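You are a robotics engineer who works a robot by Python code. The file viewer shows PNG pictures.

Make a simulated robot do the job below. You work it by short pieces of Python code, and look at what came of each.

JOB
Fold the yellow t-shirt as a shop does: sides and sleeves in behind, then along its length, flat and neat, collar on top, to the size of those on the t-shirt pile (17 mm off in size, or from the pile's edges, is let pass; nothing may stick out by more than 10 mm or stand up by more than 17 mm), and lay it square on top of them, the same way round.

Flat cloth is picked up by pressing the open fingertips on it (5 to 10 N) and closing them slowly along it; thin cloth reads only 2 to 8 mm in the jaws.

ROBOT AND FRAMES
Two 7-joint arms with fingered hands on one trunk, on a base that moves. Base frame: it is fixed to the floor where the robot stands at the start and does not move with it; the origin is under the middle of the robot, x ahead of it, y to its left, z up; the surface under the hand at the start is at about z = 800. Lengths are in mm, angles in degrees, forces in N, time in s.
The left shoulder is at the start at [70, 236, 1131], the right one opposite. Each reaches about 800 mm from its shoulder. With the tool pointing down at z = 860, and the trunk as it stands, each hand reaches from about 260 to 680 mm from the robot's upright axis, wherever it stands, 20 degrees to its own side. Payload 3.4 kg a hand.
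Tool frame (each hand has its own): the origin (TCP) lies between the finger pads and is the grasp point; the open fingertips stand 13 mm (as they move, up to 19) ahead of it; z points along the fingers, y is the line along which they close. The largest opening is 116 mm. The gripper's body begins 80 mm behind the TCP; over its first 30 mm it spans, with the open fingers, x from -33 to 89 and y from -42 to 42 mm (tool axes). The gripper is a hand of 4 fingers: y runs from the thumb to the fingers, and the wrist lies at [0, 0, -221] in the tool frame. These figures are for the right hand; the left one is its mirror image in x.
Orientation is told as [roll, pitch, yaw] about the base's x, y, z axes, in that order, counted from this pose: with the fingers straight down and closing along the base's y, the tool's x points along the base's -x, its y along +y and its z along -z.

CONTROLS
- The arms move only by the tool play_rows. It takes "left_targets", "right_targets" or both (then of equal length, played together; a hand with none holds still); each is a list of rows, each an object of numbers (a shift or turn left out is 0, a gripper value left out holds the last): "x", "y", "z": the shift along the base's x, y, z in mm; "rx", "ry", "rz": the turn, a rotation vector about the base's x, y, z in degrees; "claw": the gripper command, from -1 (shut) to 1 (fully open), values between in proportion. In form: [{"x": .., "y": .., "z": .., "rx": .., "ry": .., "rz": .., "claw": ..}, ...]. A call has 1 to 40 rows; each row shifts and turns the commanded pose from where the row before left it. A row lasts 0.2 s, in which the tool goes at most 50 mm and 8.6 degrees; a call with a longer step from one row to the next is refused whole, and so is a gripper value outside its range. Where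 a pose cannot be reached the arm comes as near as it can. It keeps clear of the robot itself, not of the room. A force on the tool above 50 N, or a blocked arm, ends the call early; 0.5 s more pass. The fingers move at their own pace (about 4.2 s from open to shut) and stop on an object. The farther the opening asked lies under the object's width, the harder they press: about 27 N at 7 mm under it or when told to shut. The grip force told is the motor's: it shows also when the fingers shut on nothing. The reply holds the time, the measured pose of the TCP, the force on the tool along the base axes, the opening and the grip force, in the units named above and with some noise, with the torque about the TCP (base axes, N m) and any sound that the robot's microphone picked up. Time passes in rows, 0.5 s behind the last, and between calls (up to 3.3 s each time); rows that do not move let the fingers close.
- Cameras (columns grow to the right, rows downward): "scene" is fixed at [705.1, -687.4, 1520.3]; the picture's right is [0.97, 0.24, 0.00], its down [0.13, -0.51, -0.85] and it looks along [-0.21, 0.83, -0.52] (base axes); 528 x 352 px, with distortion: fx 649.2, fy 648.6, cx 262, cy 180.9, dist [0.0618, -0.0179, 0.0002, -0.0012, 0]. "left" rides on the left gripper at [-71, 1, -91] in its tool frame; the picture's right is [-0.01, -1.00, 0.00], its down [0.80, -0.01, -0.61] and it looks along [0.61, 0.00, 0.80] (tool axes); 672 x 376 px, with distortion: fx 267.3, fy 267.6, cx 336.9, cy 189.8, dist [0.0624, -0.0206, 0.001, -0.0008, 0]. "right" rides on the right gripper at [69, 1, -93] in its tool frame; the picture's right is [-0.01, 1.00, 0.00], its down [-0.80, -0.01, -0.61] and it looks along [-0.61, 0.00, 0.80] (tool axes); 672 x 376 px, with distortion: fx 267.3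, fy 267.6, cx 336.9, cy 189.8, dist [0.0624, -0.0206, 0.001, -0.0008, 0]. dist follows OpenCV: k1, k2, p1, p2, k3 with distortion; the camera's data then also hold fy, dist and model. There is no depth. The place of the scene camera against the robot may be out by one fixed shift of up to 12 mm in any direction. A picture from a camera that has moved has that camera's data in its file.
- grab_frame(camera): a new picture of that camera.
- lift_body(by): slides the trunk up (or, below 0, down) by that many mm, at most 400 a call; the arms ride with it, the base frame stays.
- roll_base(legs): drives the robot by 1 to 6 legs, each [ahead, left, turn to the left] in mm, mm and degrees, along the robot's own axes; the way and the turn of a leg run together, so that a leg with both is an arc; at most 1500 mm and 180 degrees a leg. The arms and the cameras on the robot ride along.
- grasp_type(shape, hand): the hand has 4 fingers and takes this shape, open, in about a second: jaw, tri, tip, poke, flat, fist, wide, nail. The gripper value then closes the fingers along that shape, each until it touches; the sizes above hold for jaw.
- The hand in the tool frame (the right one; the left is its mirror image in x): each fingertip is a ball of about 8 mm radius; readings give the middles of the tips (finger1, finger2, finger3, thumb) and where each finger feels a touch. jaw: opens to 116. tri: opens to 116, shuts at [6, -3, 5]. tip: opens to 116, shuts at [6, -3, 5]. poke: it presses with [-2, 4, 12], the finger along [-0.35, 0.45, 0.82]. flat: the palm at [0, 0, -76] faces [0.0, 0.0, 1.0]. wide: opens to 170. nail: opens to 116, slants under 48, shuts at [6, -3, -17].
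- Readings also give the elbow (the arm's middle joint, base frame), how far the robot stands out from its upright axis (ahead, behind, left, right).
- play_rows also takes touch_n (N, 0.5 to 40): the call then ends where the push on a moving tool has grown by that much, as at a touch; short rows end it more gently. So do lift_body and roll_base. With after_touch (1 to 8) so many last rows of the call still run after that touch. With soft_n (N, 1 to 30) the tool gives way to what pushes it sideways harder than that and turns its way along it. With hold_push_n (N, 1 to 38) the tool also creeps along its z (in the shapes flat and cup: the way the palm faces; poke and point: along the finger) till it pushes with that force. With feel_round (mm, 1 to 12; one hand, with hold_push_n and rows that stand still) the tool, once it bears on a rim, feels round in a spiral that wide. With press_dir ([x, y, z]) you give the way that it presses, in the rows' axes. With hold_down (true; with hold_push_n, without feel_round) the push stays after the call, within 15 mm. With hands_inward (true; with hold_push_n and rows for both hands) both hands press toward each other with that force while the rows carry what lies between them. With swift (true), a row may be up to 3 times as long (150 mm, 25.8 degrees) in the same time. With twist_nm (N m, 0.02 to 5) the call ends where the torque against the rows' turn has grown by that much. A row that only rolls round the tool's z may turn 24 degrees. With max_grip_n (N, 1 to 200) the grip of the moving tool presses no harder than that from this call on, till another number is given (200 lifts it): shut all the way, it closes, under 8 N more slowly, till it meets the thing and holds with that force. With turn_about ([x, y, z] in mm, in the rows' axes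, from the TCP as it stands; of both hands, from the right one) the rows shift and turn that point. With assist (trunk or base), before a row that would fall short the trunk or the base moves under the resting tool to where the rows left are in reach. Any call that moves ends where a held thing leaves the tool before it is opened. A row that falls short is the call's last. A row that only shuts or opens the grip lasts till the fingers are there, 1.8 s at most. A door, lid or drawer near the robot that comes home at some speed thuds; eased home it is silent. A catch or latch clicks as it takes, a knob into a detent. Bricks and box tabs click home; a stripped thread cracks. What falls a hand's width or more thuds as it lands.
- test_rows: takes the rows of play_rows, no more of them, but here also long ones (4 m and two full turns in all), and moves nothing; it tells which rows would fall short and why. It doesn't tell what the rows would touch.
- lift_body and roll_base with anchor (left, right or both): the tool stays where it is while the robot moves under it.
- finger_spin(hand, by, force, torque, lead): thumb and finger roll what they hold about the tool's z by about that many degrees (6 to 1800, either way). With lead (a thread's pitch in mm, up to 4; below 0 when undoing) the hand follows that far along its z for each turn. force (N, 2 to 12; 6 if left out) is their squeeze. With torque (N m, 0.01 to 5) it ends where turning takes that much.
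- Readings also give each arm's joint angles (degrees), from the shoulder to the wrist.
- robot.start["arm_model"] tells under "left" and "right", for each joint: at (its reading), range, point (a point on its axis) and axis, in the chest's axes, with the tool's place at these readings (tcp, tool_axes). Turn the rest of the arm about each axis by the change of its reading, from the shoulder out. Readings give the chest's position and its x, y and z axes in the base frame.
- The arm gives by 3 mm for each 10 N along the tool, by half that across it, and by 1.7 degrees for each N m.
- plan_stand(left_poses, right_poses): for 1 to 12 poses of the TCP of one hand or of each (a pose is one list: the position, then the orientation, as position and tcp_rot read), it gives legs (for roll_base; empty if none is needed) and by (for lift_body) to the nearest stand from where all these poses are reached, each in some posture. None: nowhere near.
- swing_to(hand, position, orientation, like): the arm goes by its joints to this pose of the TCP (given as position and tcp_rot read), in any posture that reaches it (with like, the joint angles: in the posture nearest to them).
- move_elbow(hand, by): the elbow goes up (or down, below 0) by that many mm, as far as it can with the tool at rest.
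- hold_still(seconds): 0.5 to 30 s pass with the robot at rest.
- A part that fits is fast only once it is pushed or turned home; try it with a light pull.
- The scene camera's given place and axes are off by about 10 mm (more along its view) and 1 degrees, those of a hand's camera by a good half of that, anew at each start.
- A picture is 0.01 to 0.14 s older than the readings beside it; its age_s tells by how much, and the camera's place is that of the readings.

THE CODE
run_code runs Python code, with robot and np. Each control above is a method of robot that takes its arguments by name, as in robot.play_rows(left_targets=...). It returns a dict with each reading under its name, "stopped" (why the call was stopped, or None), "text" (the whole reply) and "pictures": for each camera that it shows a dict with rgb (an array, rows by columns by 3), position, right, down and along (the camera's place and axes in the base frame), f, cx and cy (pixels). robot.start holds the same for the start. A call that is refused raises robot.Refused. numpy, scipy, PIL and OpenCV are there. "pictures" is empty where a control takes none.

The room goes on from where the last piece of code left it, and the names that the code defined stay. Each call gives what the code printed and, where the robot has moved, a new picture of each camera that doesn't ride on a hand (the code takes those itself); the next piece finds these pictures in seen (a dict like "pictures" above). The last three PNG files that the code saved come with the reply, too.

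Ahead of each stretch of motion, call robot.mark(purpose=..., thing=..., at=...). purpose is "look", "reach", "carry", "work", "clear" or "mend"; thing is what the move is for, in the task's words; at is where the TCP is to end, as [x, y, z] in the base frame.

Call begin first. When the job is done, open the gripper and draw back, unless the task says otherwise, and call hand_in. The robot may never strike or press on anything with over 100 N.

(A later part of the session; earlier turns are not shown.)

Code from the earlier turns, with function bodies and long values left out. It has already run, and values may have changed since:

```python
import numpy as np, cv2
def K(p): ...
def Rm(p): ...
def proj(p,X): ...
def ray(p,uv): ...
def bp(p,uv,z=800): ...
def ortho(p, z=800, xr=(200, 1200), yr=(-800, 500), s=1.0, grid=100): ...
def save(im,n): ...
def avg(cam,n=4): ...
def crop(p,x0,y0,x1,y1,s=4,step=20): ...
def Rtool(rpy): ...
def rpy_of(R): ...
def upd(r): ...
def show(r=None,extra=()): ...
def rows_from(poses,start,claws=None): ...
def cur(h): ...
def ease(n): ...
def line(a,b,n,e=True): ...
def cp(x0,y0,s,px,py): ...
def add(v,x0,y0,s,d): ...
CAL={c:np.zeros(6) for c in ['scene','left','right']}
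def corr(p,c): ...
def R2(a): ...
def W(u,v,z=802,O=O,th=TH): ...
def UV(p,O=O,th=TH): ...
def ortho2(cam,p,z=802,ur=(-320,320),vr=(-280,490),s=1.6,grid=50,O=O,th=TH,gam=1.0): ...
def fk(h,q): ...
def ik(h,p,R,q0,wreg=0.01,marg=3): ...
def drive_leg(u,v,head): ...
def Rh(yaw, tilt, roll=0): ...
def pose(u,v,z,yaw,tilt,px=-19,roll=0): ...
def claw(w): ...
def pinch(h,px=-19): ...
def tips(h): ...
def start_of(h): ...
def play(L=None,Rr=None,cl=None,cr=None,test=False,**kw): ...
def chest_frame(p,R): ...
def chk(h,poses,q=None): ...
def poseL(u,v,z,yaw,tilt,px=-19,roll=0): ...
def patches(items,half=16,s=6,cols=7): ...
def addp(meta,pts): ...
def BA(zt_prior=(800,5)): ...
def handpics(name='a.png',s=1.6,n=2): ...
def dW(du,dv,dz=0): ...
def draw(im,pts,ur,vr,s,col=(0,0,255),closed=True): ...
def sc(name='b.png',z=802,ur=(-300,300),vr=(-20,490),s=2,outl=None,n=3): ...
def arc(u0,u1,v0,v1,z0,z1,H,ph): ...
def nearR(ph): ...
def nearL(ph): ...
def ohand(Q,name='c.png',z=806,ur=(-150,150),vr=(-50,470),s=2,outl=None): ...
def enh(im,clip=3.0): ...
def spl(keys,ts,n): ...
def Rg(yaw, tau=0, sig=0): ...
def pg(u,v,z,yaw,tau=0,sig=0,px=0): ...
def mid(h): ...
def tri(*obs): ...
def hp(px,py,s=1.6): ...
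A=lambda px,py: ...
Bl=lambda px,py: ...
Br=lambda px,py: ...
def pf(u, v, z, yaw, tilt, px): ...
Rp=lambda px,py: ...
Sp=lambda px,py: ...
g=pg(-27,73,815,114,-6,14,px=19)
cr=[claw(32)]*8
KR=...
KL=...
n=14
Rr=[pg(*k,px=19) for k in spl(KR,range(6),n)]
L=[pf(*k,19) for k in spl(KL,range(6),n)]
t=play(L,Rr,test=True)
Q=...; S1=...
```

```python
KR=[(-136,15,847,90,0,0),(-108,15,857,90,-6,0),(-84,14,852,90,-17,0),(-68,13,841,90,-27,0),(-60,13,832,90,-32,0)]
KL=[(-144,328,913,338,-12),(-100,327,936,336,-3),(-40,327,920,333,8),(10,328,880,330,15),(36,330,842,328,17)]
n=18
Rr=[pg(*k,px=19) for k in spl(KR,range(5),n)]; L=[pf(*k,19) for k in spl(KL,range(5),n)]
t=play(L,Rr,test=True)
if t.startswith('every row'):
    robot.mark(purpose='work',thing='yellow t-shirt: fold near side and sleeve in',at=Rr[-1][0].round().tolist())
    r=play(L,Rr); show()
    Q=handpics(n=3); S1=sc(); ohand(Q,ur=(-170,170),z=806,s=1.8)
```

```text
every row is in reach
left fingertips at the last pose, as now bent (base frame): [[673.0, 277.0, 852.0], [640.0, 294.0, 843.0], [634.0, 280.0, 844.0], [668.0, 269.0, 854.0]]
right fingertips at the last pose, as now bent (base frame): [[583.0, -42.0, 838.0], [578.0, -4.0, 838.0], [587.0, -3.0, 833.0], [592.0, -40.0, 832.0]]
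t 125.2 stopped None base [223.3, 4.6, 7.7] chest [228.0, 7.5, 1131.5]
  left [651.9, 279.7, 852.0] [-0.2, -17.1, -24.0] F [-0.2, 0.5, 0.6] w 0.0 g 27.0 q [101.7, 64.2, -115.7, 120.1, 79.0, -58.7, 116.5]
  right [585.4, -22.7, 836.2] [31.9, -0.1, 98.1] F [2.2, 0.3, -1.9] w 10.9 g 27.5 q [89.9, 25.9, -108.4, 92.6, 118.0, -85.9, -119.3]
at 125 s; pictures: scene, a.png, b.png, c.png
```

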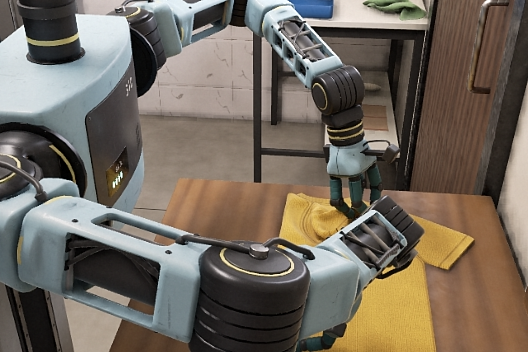

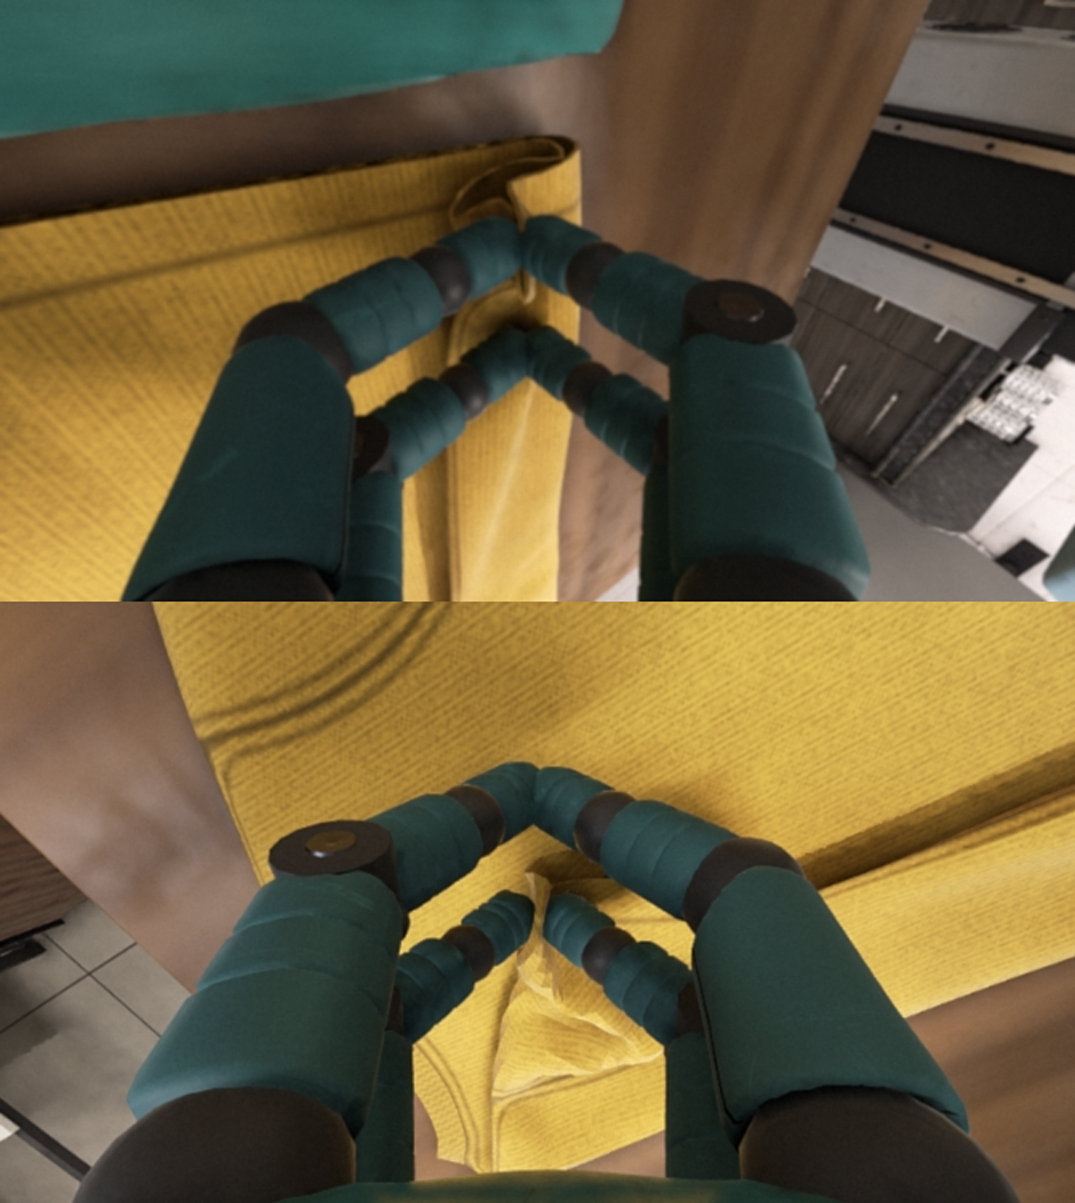

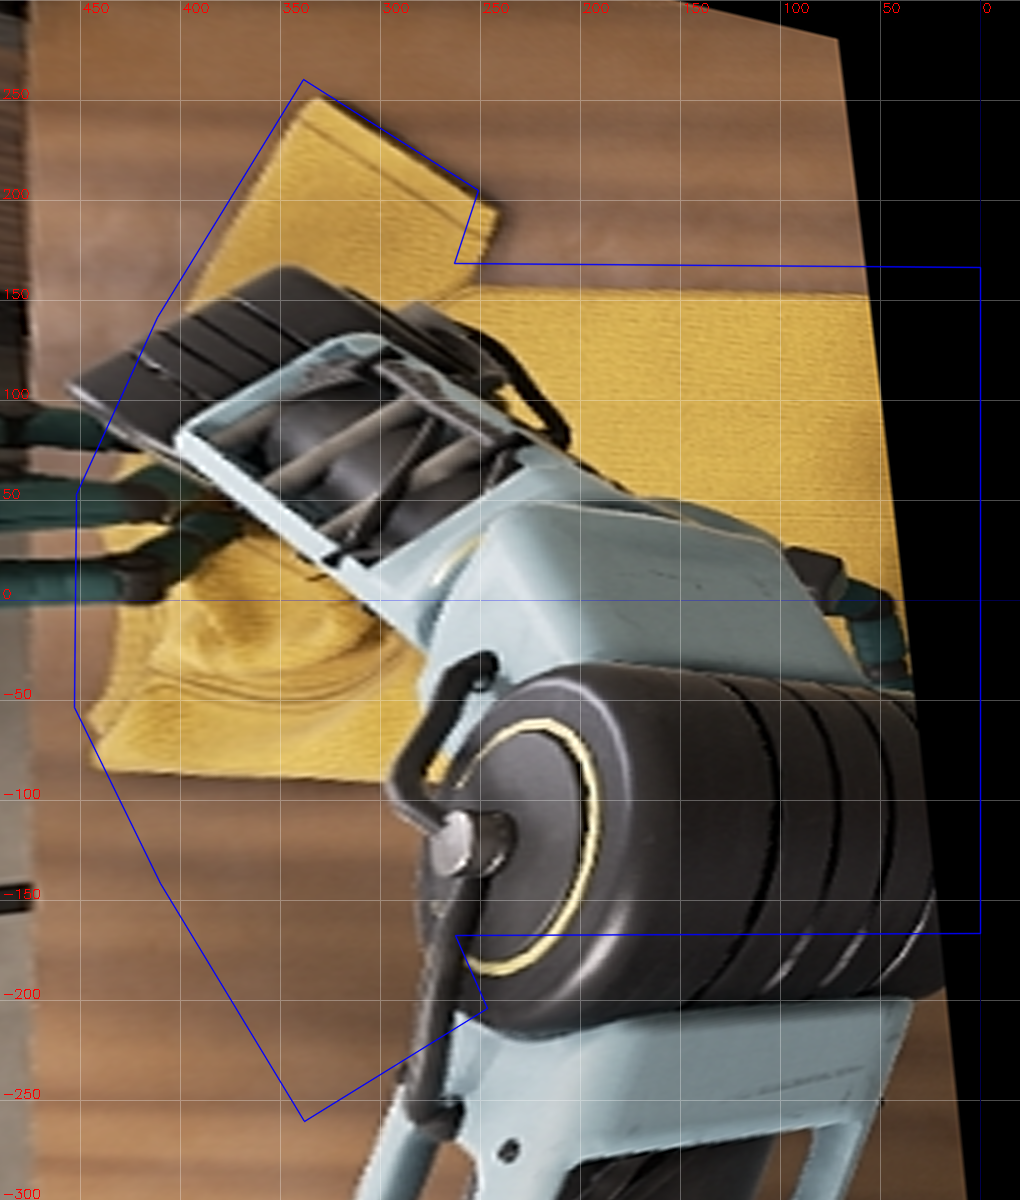

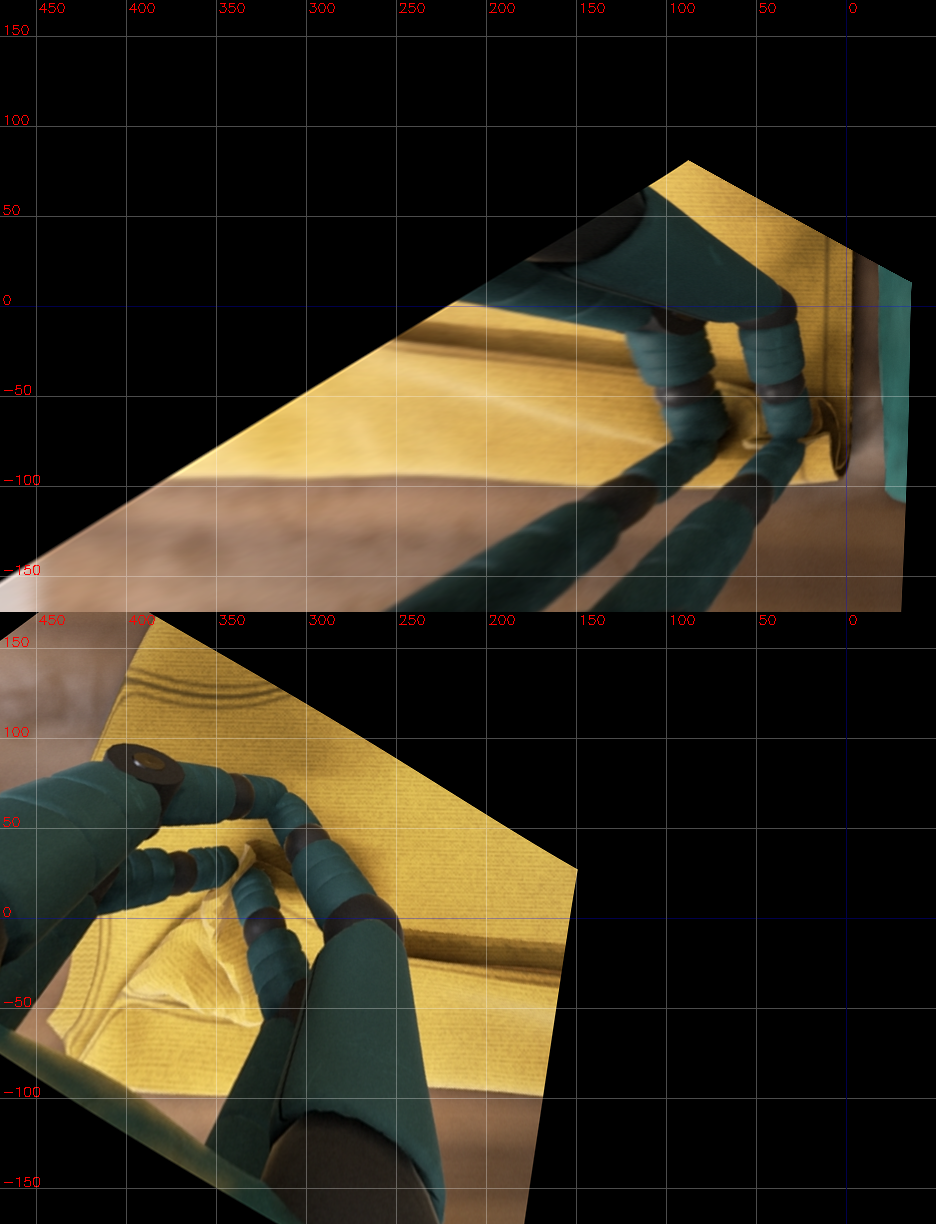

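```python
KR=[(-60,13,832,90,-32,0),(-55,13,822,90,-18,0),(-53,13,815.5,90,-4,0)]
KL=[(36,330,842,328,17),(41,330,826,328,15),(43,330,815,328,13)]
n=6
Rr=[pg(*k,px=19) for k in spl(KR,range(3),n)]; L=[pf(*k,19) for k in spl(KL,range(3),n)]
m=7
cl=[None]*n+[claw(w) for w in [12,18,24,30,34,34,34]]
L+=[L[-1]]*m; Rr+=[Rr[-1]]*m
L2=line(L[-1],pf(60,325,890,328,5,19),7); R2_=line(Rr[-1],pg(-35,25,895,90,0,0,px=19),7)
robot.mark(purpose='clear',thing='yellow t-shirt: near flap',at=R2_[-1][0].round().tolist())
r=play(L+L2,Rr+R2_,cl+[None]*7,cl+[None]*7); show()
Q=handpics(n=3); S1=sc(); ohand(Q,ur=(-170,170),z=806,s=1.8)
```

```text
t 131.2 stopped None base [223.3, 4.6, 7.7] chest [228.1, 7.2, 1131.2]
  left [678.1, 276.7, 897.0] [-0.1, -5.1, -24.3] F [-0.1, 0.7, -0.3] w 34.3 g 0.0 q [106.1, 51.2, -111.7, 105.2, 95.7, -73.9, 109.7]
  right [605.7, -8.1, 899.1] [0.1, 0.0, 98.2] F [-0.8, 0.2, -0.6] w 32.0 g 0.0 q [106.4, 31.5, -107.8, 118.0, 98.3, -75.6, -97.1]
at 131 s; pictures: scene, a.png, b.png, c.png
```

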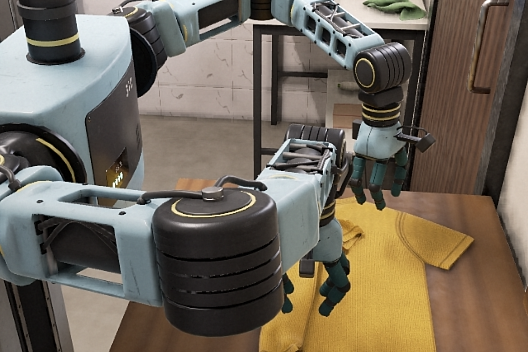

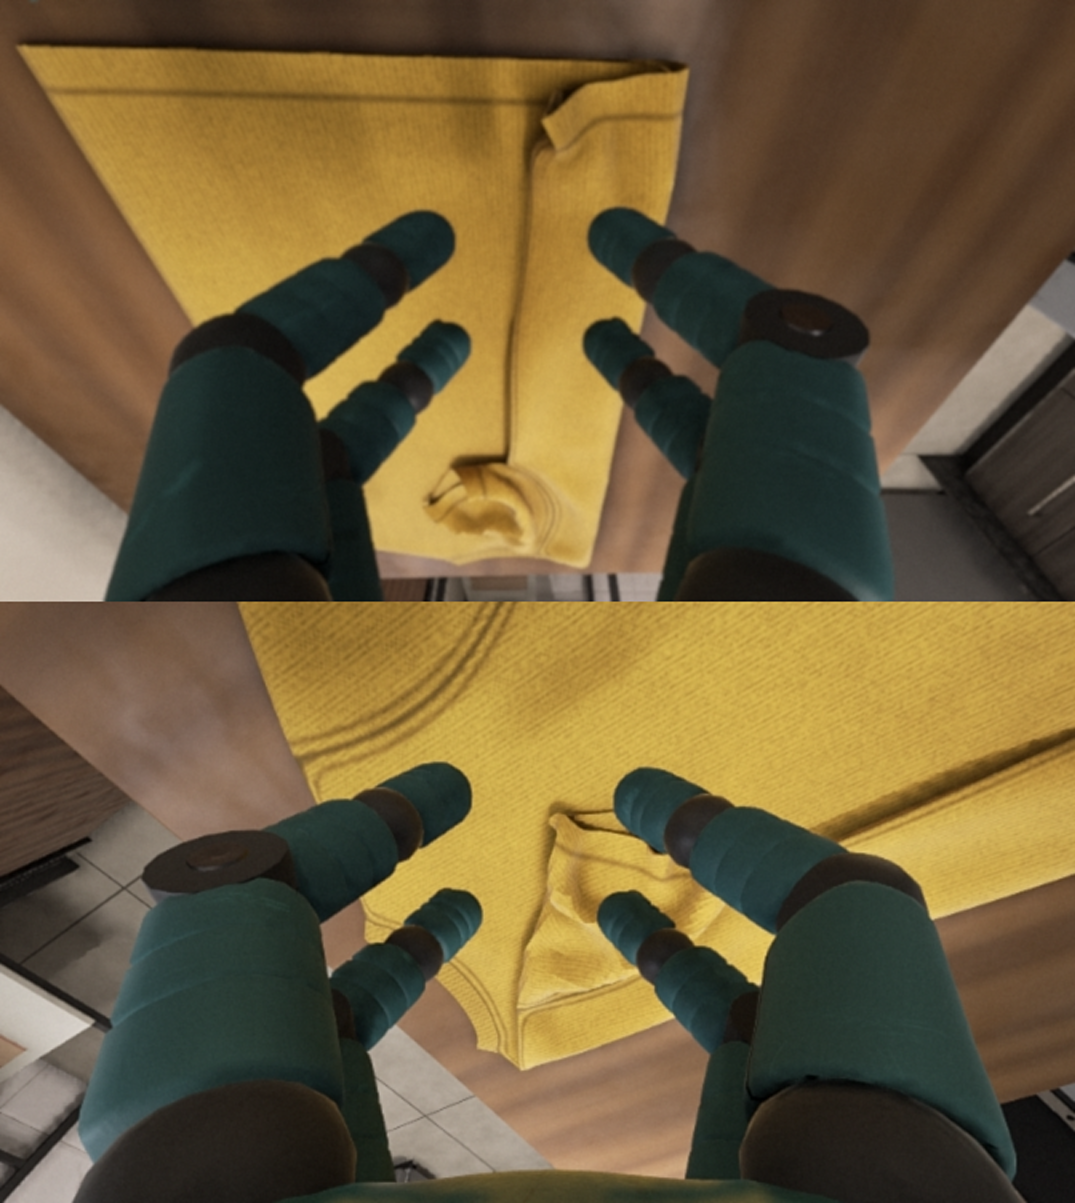

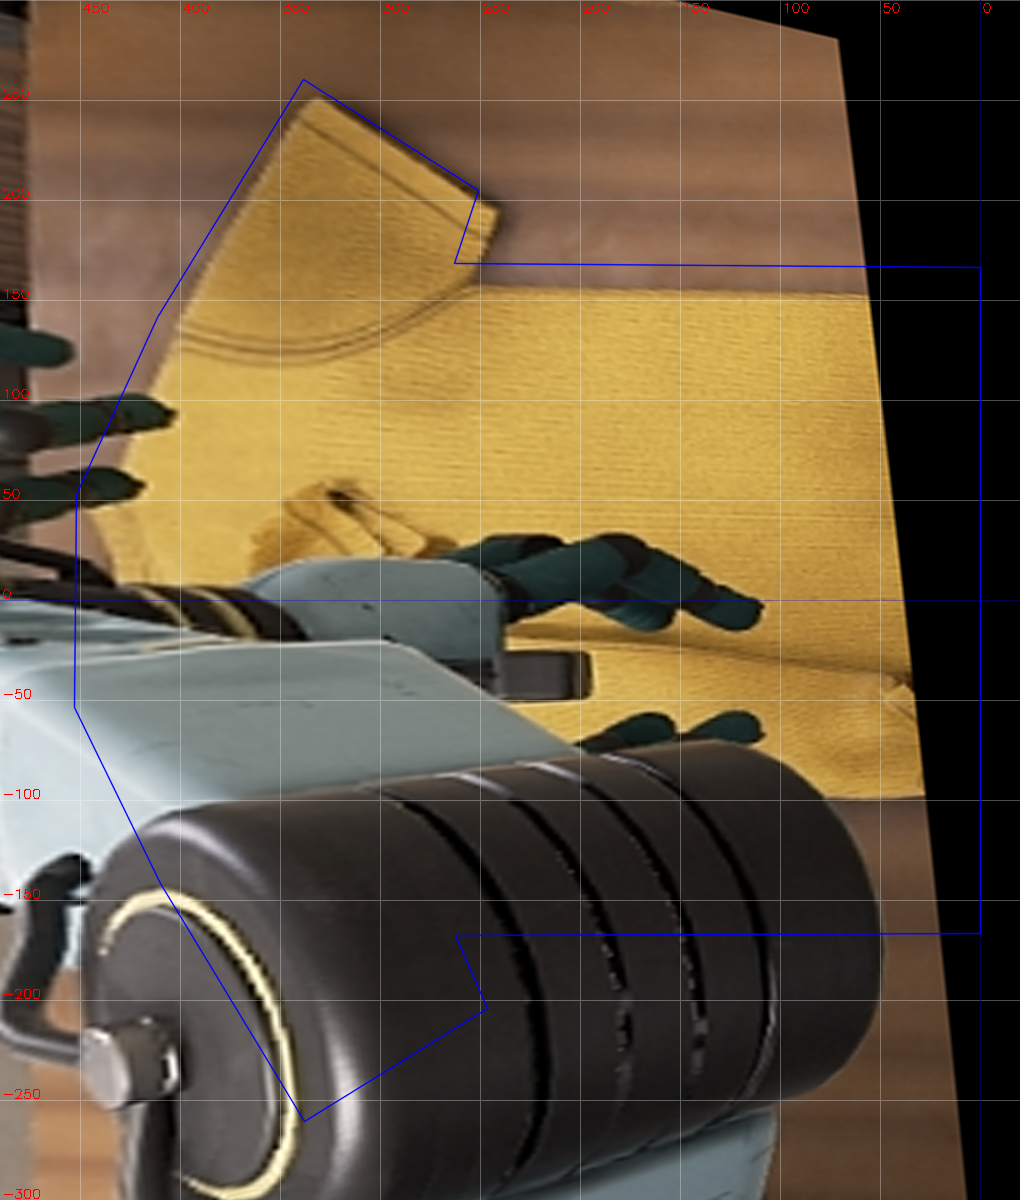

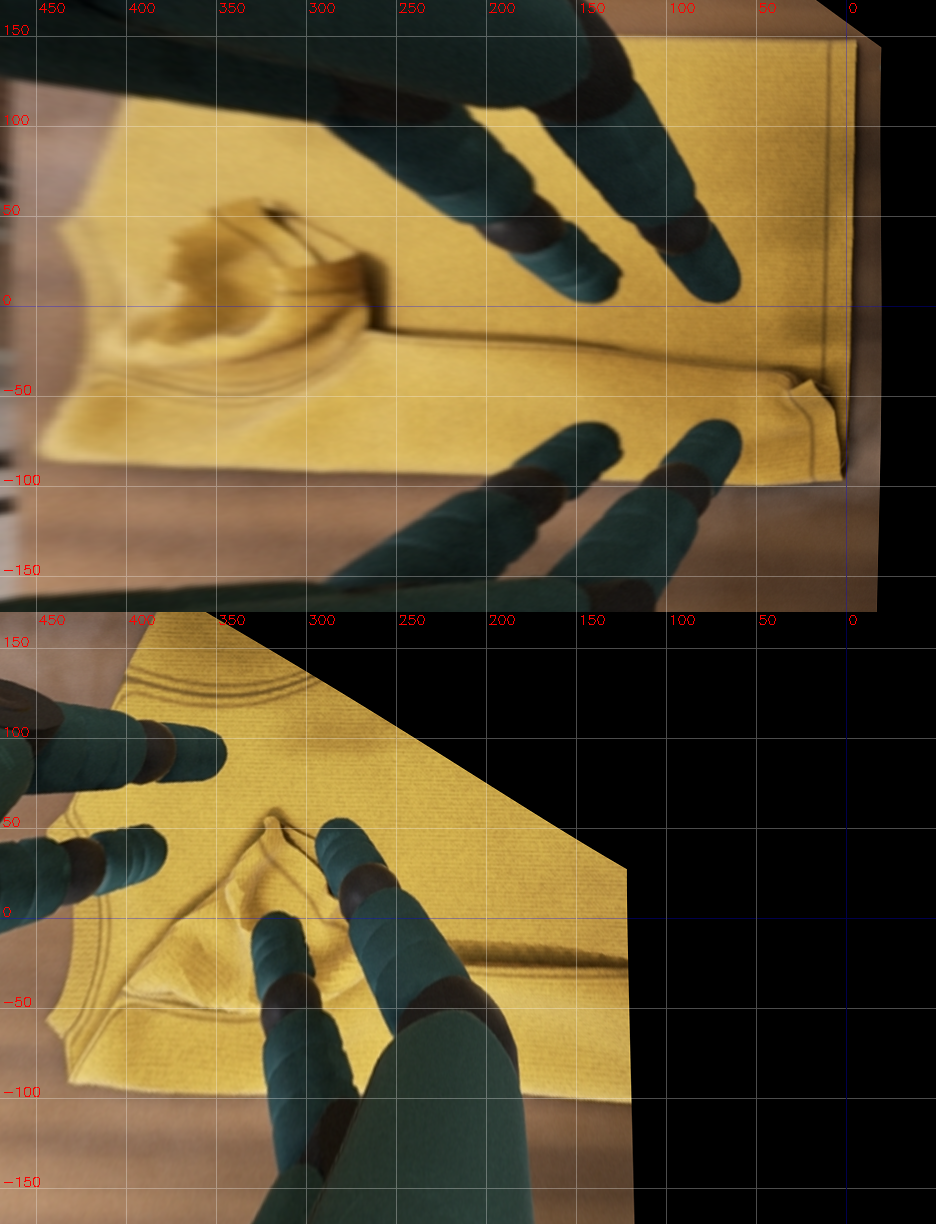

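```python
QF=Q
KL=[(60,325,890,328,5),(15,335,872,328,1),(-17,342,845,328,0),(-18,342,820,328,0)]
n=9
L=[pf(*k,19) for k in spl(KL,range(4),n)]
robot.mark(purpose='work',thing='yellow t-shirt: press the near sleeve flat',at=L[-1][0].round().tolist())
r=play(L,None,[claw(26)]*n); show()
r=play([L[-1]]*6,hold_push_n=5); show(); print(tips('left').round(1))
Q=handpics(n=2)
```

```text
t 133.4 stopped None base [223.3, 4.6, 7.7] chest [227.7, 7.3, 1131.5]
  left [598.6, 283.0, 825.0] [-0.2, -0.3, -24.3] F [-0.3, 0.4, 0.6] w 26.2 g 0.1 q [101.4, 58.4, -118.7, 118.6, 86.0, -70.1, 117.3]
  right [605.3, -7.7, 899.2] [0.1, 0.0, 98.2] F [-0.9, 0.1, -0.4] w 32.0 g 0.1 q [106.4, 31.5, -107.8, 118.0, 98.3, -75.6, -97.1]
t 135.3 stopped None base [223.3, 4.6, 7.7] chest [227.4, 7.2, 1131.6]
  left [599.1, 282.7, 817.9] [-0.3, -0.3, -24.3] F [-0.5, 1.4, 2.7] w 26.4 g 0.2 q [100.4, 57.9, -118.9, 117.9, 85.3, -69.3, 117.4]
  right [605.2, -7.8, 899.2] [0.1, 0.0, 98.2] F [-0.9, -0.1, -0.6] w 32.0 g 0.0 q [106.3, 31.4, -107.8, 117.9, 98.3, -75.6, -97.2]
[[ 26.2 340.  812.8]
 [ -6.1 359.4 812.2]
 [-27.3 325.3 814. ]
 [  2.7 304.9 812.6]]
at 135 s; pictures: scene, a.png
```

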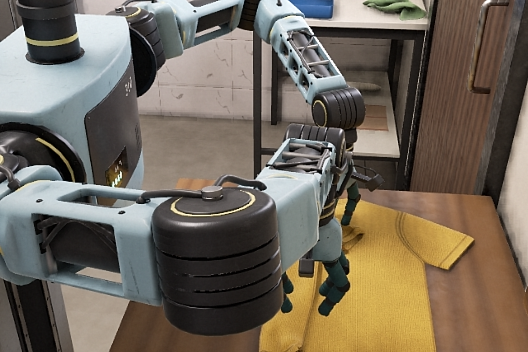

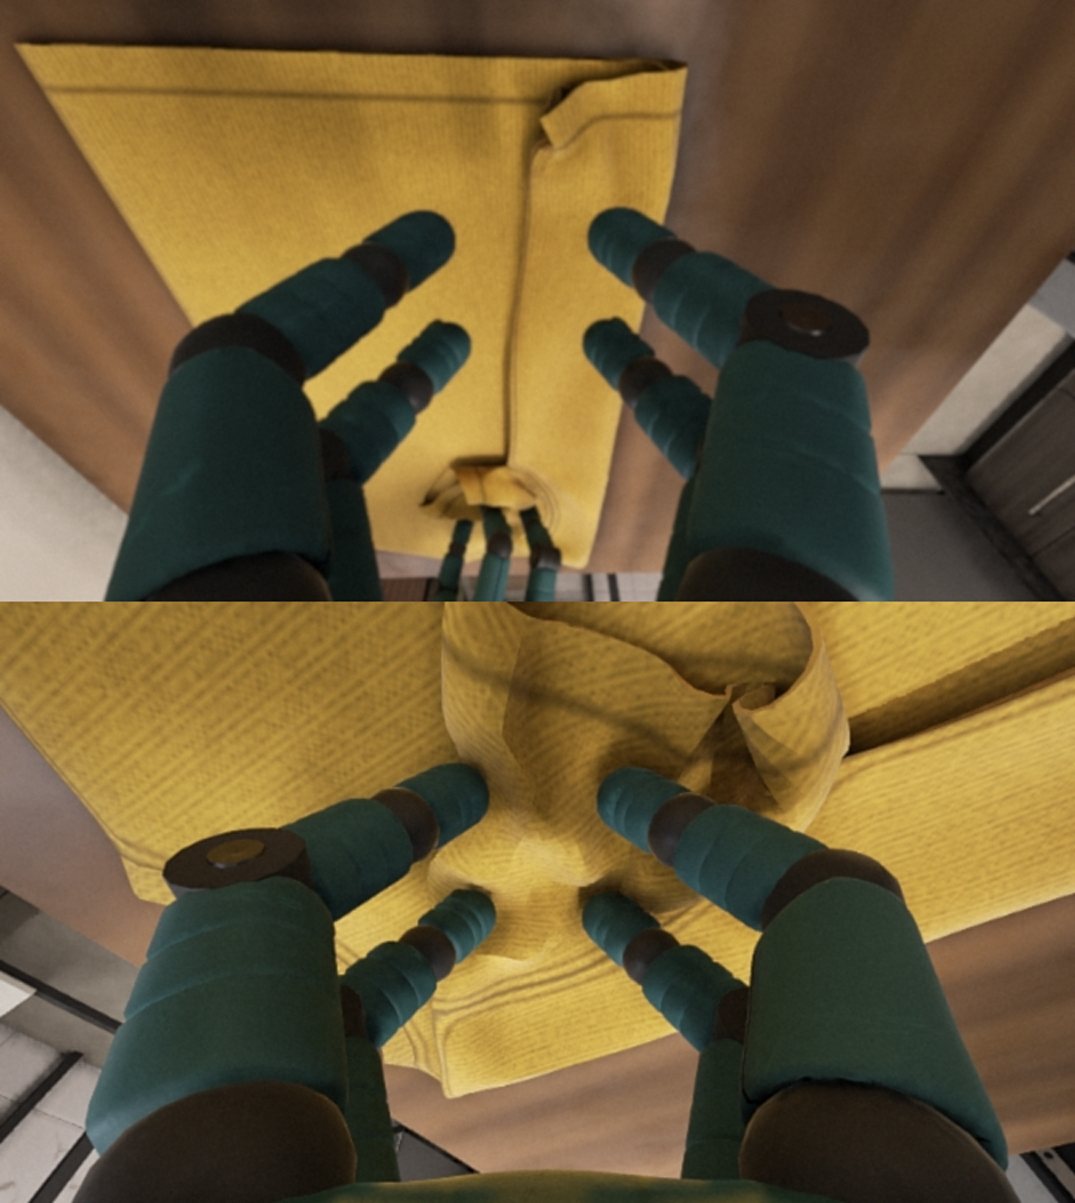

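```python
m=pinch('left',19); 
KL=[(m[0],m[1],m[2],328,0),(-17,340,840,328,0),(-12,315,852,328,0),(-8,291,843,328,0),(-8,289,818,328,0)]
n=10
L=[pf(*k,19) for k in spl(KL,range(5),n)]
r=play(L,None,[claw(12)]*n); show()
r=play([L[-1]]*5,hold_push_n=4); show(); print(tips('left').round(1))
m=pinch('left',19)
KL=[(m[0],m[1],m[2],328,0),(-7,290,845,328,0),(20,300,885,328,0),(75,310,915,328,0)]
L=[pf(*k,19) for k in spl(KL,range(4),9)]
robot.mark(purpose='reach',thing='yellow t-shirt: far cuff',at=W(235,335,815).round().tolist())
r=play(L,None,[claw(12)]*3+[claw(30)]*6); show()
Q=handpics(n=3); S1=sc(); ohand(Q,ur=(-170,170),z=806,s=1.8)
```

```text
t 136.4 stopped stopped in row 4 (left hand): the held thing left the tool; the commanded pose is now the measured one base [223.3, 4.6, 7.7] chest [228.0, 7.0, 1131.5]
  left [602.4, 272.0, 851.9] [0.2, 0.2, -23.8] F [-0.4, 0.6, 0.4] w 11.6 g 0.1 q [103.3, 56.9, -115.6, 119.1, 89.2, -74.1, 119.1]
  right [605.6, -8.0, 899.0] [0.1, 0.0, 98.2] F [-0.5, -0.1, -0.5] w 32.0 g 0.1 q [106.4, 31.4, -107.8, 118.0, 98.3, -75.6, -97.1]
Traceback (most recent call last):
  File "code48", line 7, in <module>
    r=play([L[-1]]*5,hold_push_n=4); show(); print(tips('left').round(1))
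  File "code10", line 21, in play
    r=upd(robot.play_rows(**a,**kw))
          ~~~~~~~~~~~~~~~^^^^^^^^^^
Refused: row 1 steps farther than a row can; nothing moved
at 136 s; pictures: scene
```

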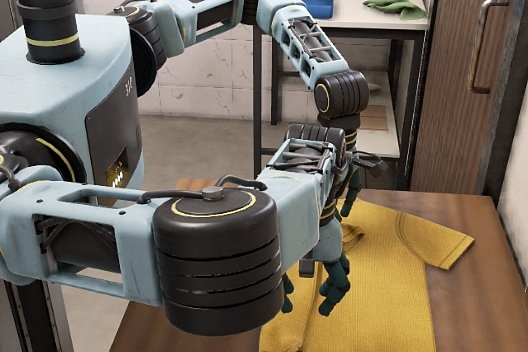

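```python
Q=handpics(n=3); ohand(Q,ur=(-170,170),z=806,s=1.8)
```

```text
at 136 s; pictures: a.png, c.png
```

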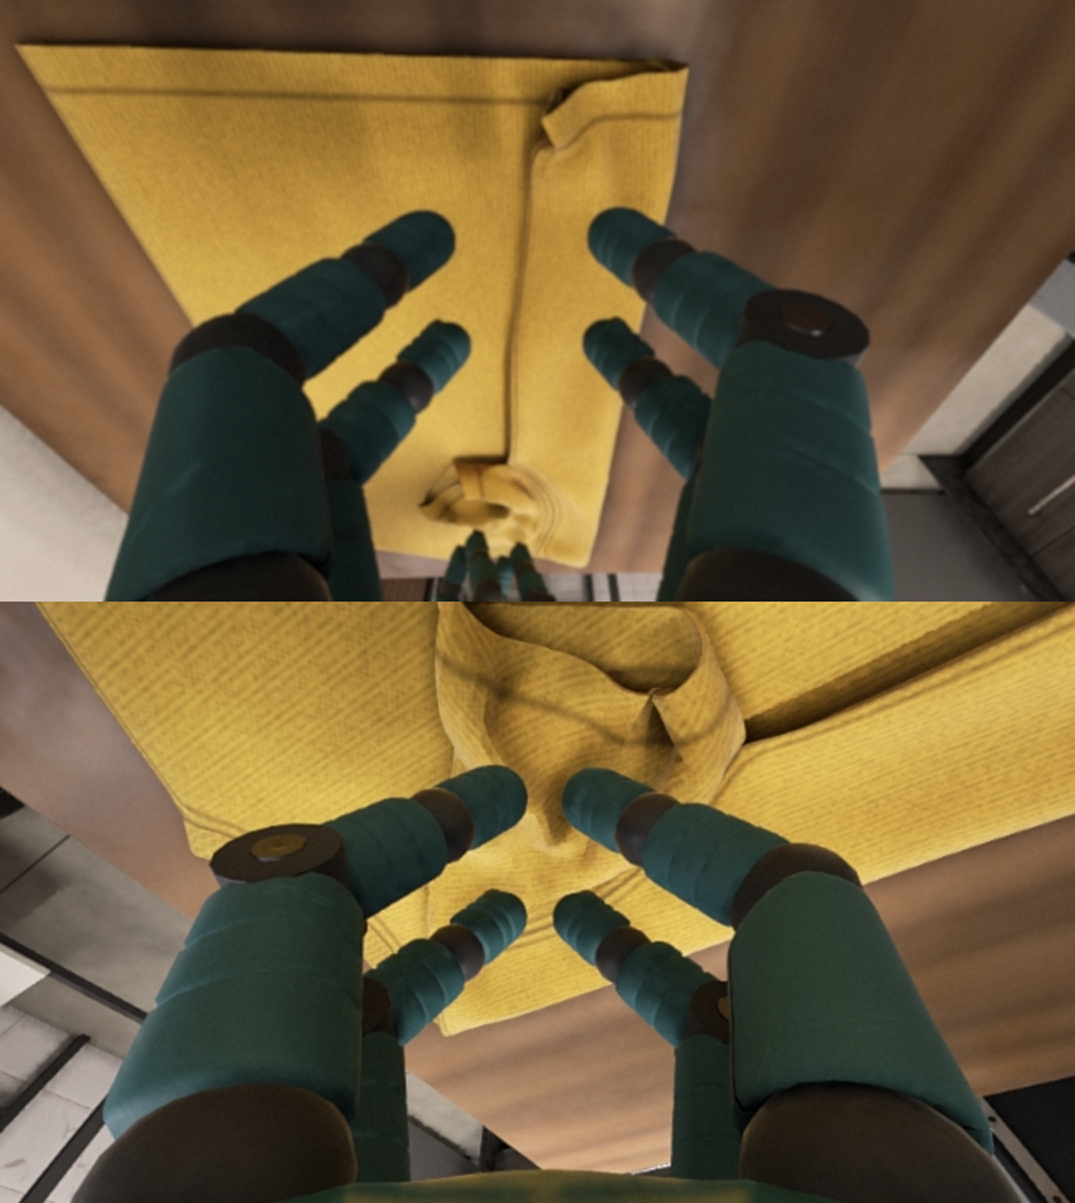

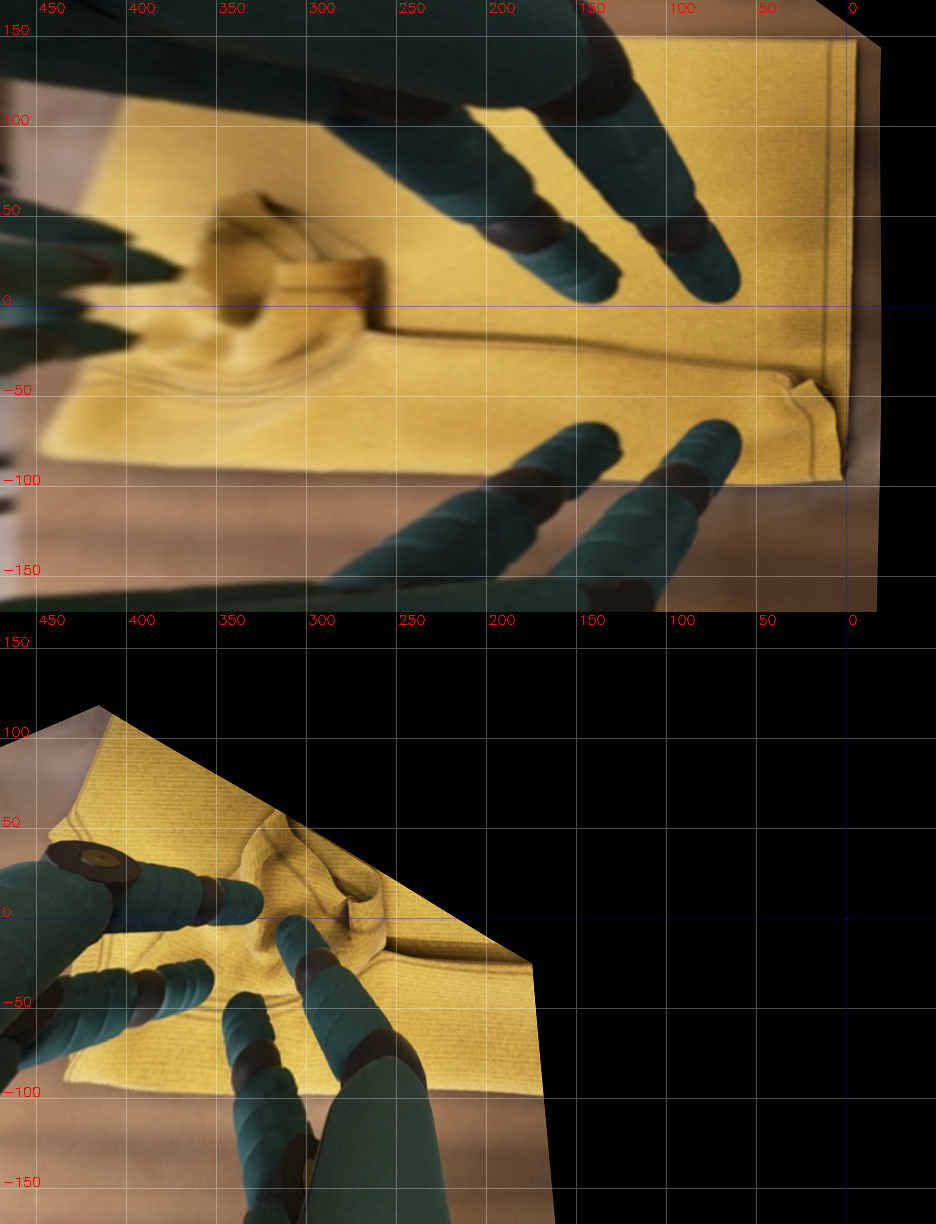

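```python
m=pinch('left',19)
KL=[(m[0],m[1],m[2],328,0),(-17,311,848,328,0),(-18,304,835,328,0),(-20,294,818,328,0)]
L=[pf(*k,19) for k in spl(KL,range(4),7)]
robot.mark(purpose='work',thing='yellow t-shirt: press the near cuff flat',at=L[-1][0].round().tolist())
r=play(L); show()
if r['stopped'] is None:
    r=play([L[-1]]*5,hold_push_n=4); show(); print(tips('left').round(1))
    m=pinch('left',19)
    KL=[(m[0],m[1],m[2],328,0),(m[0],m[1],845,328,0),(15,300,885,328,0),(70,310,915,328,0)]
    L=[pf(*k,19) for k in spl(KL,range(4),9)]
    robot.mark(purpose='reach',thing='yellow t-shirt: far cuff',at=W(235,335,815).round().tolist())
    r=play(L,None,[None]*4+[claw(26)]*5); show()
Q=handpics(n=3); S1=sc(); ohand(Q,ur=(-170,170),z=806,s=1.8)
```

```text
t 138.2 stopped None base [223.3, 4.6, 7.7] chest [227.9, 7.1, 1131.5]
  left [602.4, 234.5, 823.4] [0.2, 0.2, -23.8] F [0.2, 0.1, 0.3] w 12.1 g 0.2 q [98.4, 49.5, -115.4, 117.6, 85.9, -70.9, 126.1]
  right [605.3, -7.9, 899.2] [0.1, 0.0, 98.2] F [-0.8, 0.2, -0.4] w 32.0 g 0.0 q [106.4, 31.5, -107.8, 118.0, 98.3, -75.6, -97.1]
t 139.6 stopped None base [223.3, 4.6, 7.7] chest [227.7, 7.0, 1131.6]
  left [602.3, 234.7, 818.3] [0.2, 0.2, -23.8] F [0.0, 0.1, 2.3] w 12.1 g 0.1 q [97.8, 49.3, -115.6, 117.3, 85.2, -70.4, 126.1]
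  right [605.2, -8.0, 899.2] [0.1, 0.0, 98.2] F [-0.8, 0.5, -0.5] w 32.0 g 0.1 q [106.4, 31.5, -107.8, 118.0, 98.3, -75.6, -97.1]
[[ 18.7 285.6 814. ]
 [-13.7 305.7 813.5]
 [-29.  282.9 813.5]
 [  3.7 262.9 814.5]]
t 142.0 stopped None base [223.3, 4.6, 7.7] chest [228.1, 7.1, 1131.7]
  left [690.2, 261.9, 919.7] [-0.3, 0.0, -24.3] F [-0.4, 0.8, -0.4] w 25.8 g 0.0 q [104.5, 44.2, -106.6, 97.2, 99.7, -82.2, 108.7]
  right [605.3, -8.0, 899.2] [0.1, 0.0, 98.2] F [-0.6, -0.1, -0.5] w 32.0 g 0.0 q [106.4, 31.5, -107.8, 118.1, 98.3, -75.5, -97.1]
at 142 s; pictures: scene, a.png, b.png, c.png
```

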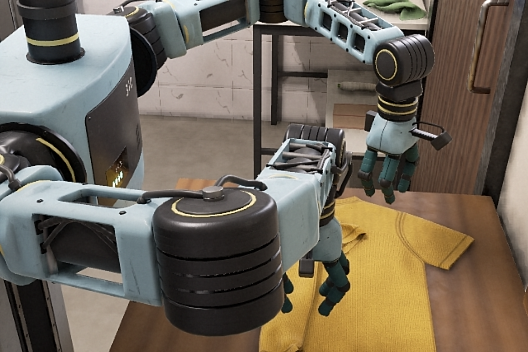

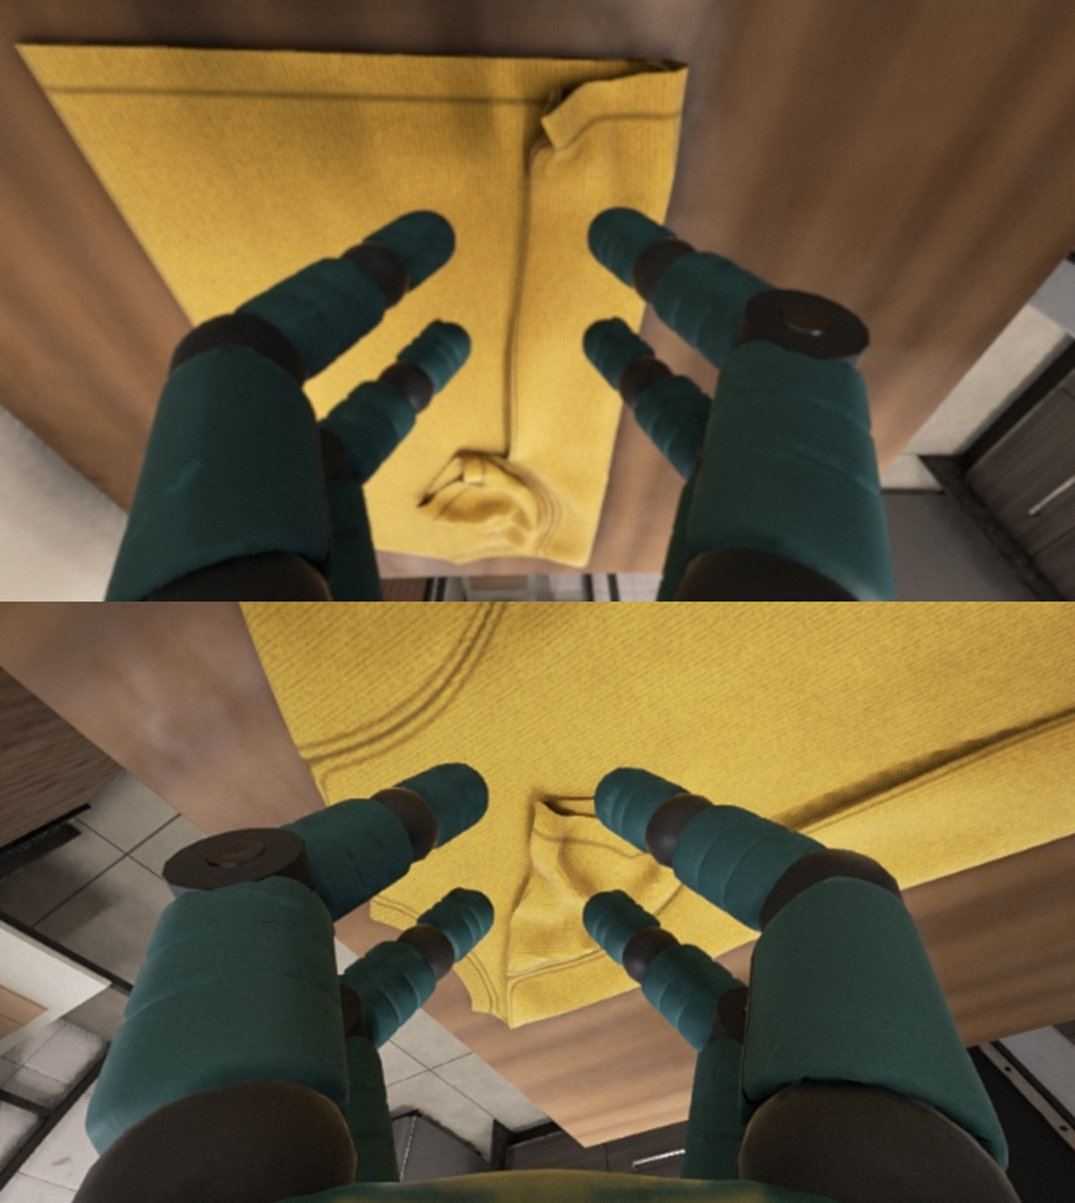

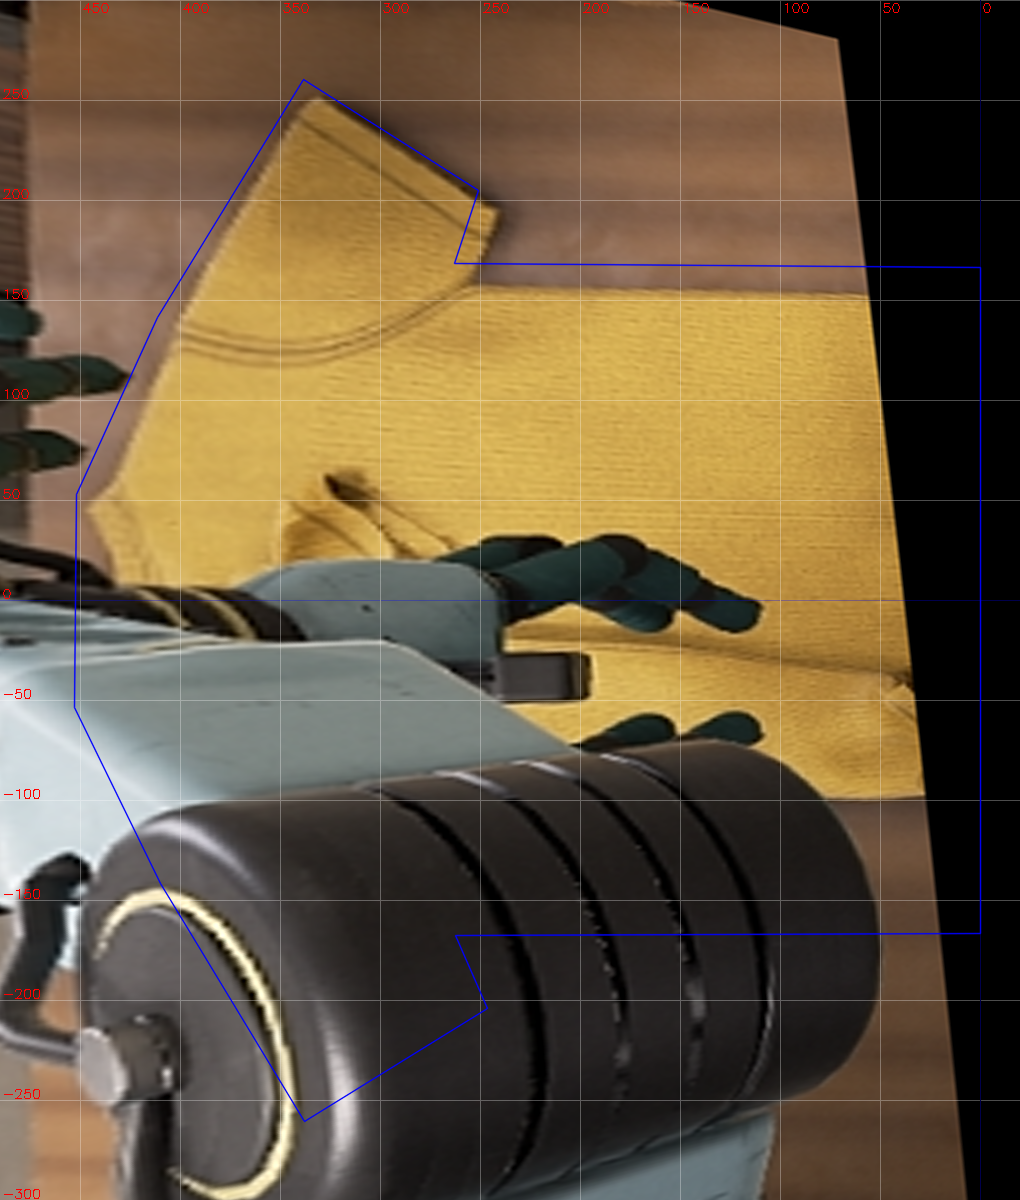

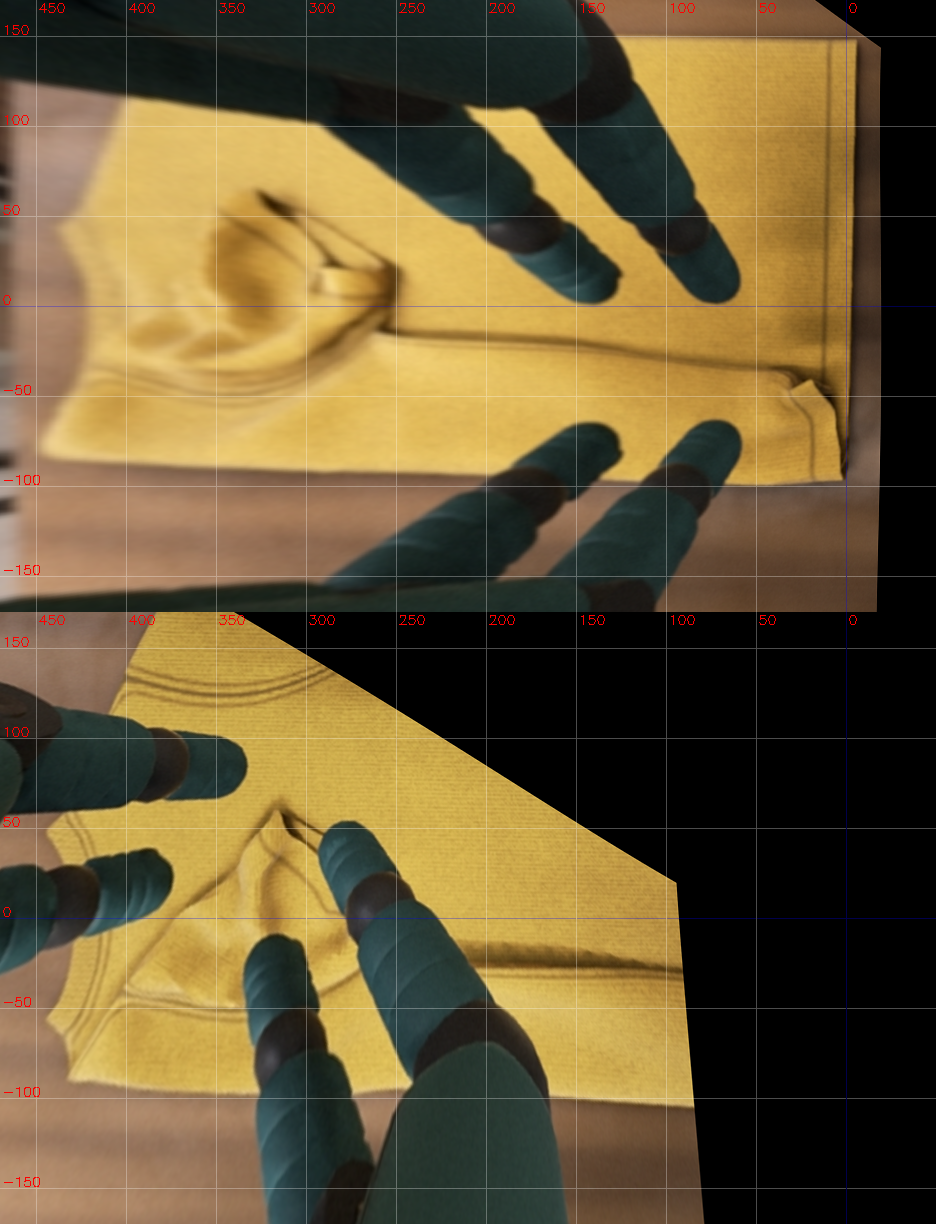

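```python
e=np.array([-0.846,0.533]); nn=np.array([-0.533,-0.846])
cF=np.array([252,332.])+23*e+5*nn; print(cF)
def pl(u,v,z,yaw,tau,sig): return pg(u,v,z,yaw,tau,sig,px=-19)
hl=pl(cF[0],cF[1],838,238,10.7,16.9)
hr=pg(141.5,22,838,90,-4,0)
n=16
L=line(start_of('left'),hl,n); Rr=line(start_of('right'),hr,n)
cl=[claw(25)]*n; cr=[claw(23)]*n
t=play(L,Rr,cl,cr,test=True)
print(chk('left',[hl,pl(cF[0],cF[1],810,238,10.7,16.9),pl(90,345,925,270,15,10),pl(-15,345,825,302,25,16)]))
if t.startswith('every row'):
    robot.mark(purpose='reach',thing='yellow t-shirt: far cuff and far hem corner',at=hr[0].round().tolist())
    r=play(L,Rr,cl,cr); show(); print(tips('left').round(1),tips('right').round(1))
    Q=handpics(n=3)
    save(np.hstack([ortho2('left',Q['left'],803,(100,320),(220,420),3,20),ortho2('right',Q['right'],803,(30,250),(-60,140),3,20)]),'b.png')
```

```text
[229.877 340.029]
every row is in reach
left fingertips at the last pose, as now bent (base frame): [[846.0, 313.0, 837.0], [861.0, 345.0, 850.0], [822.0, 363.0, 850.0], [808.0, 331.0, 839.0]]
right fingertips at the last pose, as now bent (base frame): [[761.0, -27.0, 839.0], [756.0, 10.0, 839.0], [805.0, 17.0, 835.0], [810.0, -19.0, 835.0]]
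[([94.0, 19.0, -116.0, 52.0, 87.0, -73.0, 3.0], np.float64(0.0)), ([90.0, 18.0, -116.0, 49.0, 87.0, -71.0, 3.0], np.float64(0.0)), ([109.0, 55.0, -110.0, 112.0, 80.0, -82.0, 57.0], np.float64(0.0)), ([91.0, 64.0, -118.0, 141.0, 41.0, -86.0, 117.0], np.float64(0.0))]
t 145.8 stopped None base [223.3, 4.6, 7.7] chest [229.2, 7.1, 1131.6]
  left [833.5, 335.9, 848.6] [-0.1, 19.8, -114.4] F [0.2, -0.2, 0.8] w 25.7 g 0.0 q [93.1, 20.1, -113.4, 53.3, 85.4, -74.4, 3.9]
  right [783.6, -5.7, 842.0] [4.2, 0.1, 98.3] F [-0.3, 0.3, -0.7] w 23.5 g 0.2 q [92.9, 15.3, -108.5, 63.8, 103.5, -78.3, -134.5]
[[246.9 327.8 838. ]
 [266.2 358.3 850.4]
 [231.1 380.1 850.2]
 [213.2 351.  839.6]] [[121.4   2.2 838.2]
 [122.9  40.3 838. ]
 [160.2  40.1 837. ]
 [161.3   3.1 836.7]]
at 146 s; pictures: scene, a.png, b.png
```

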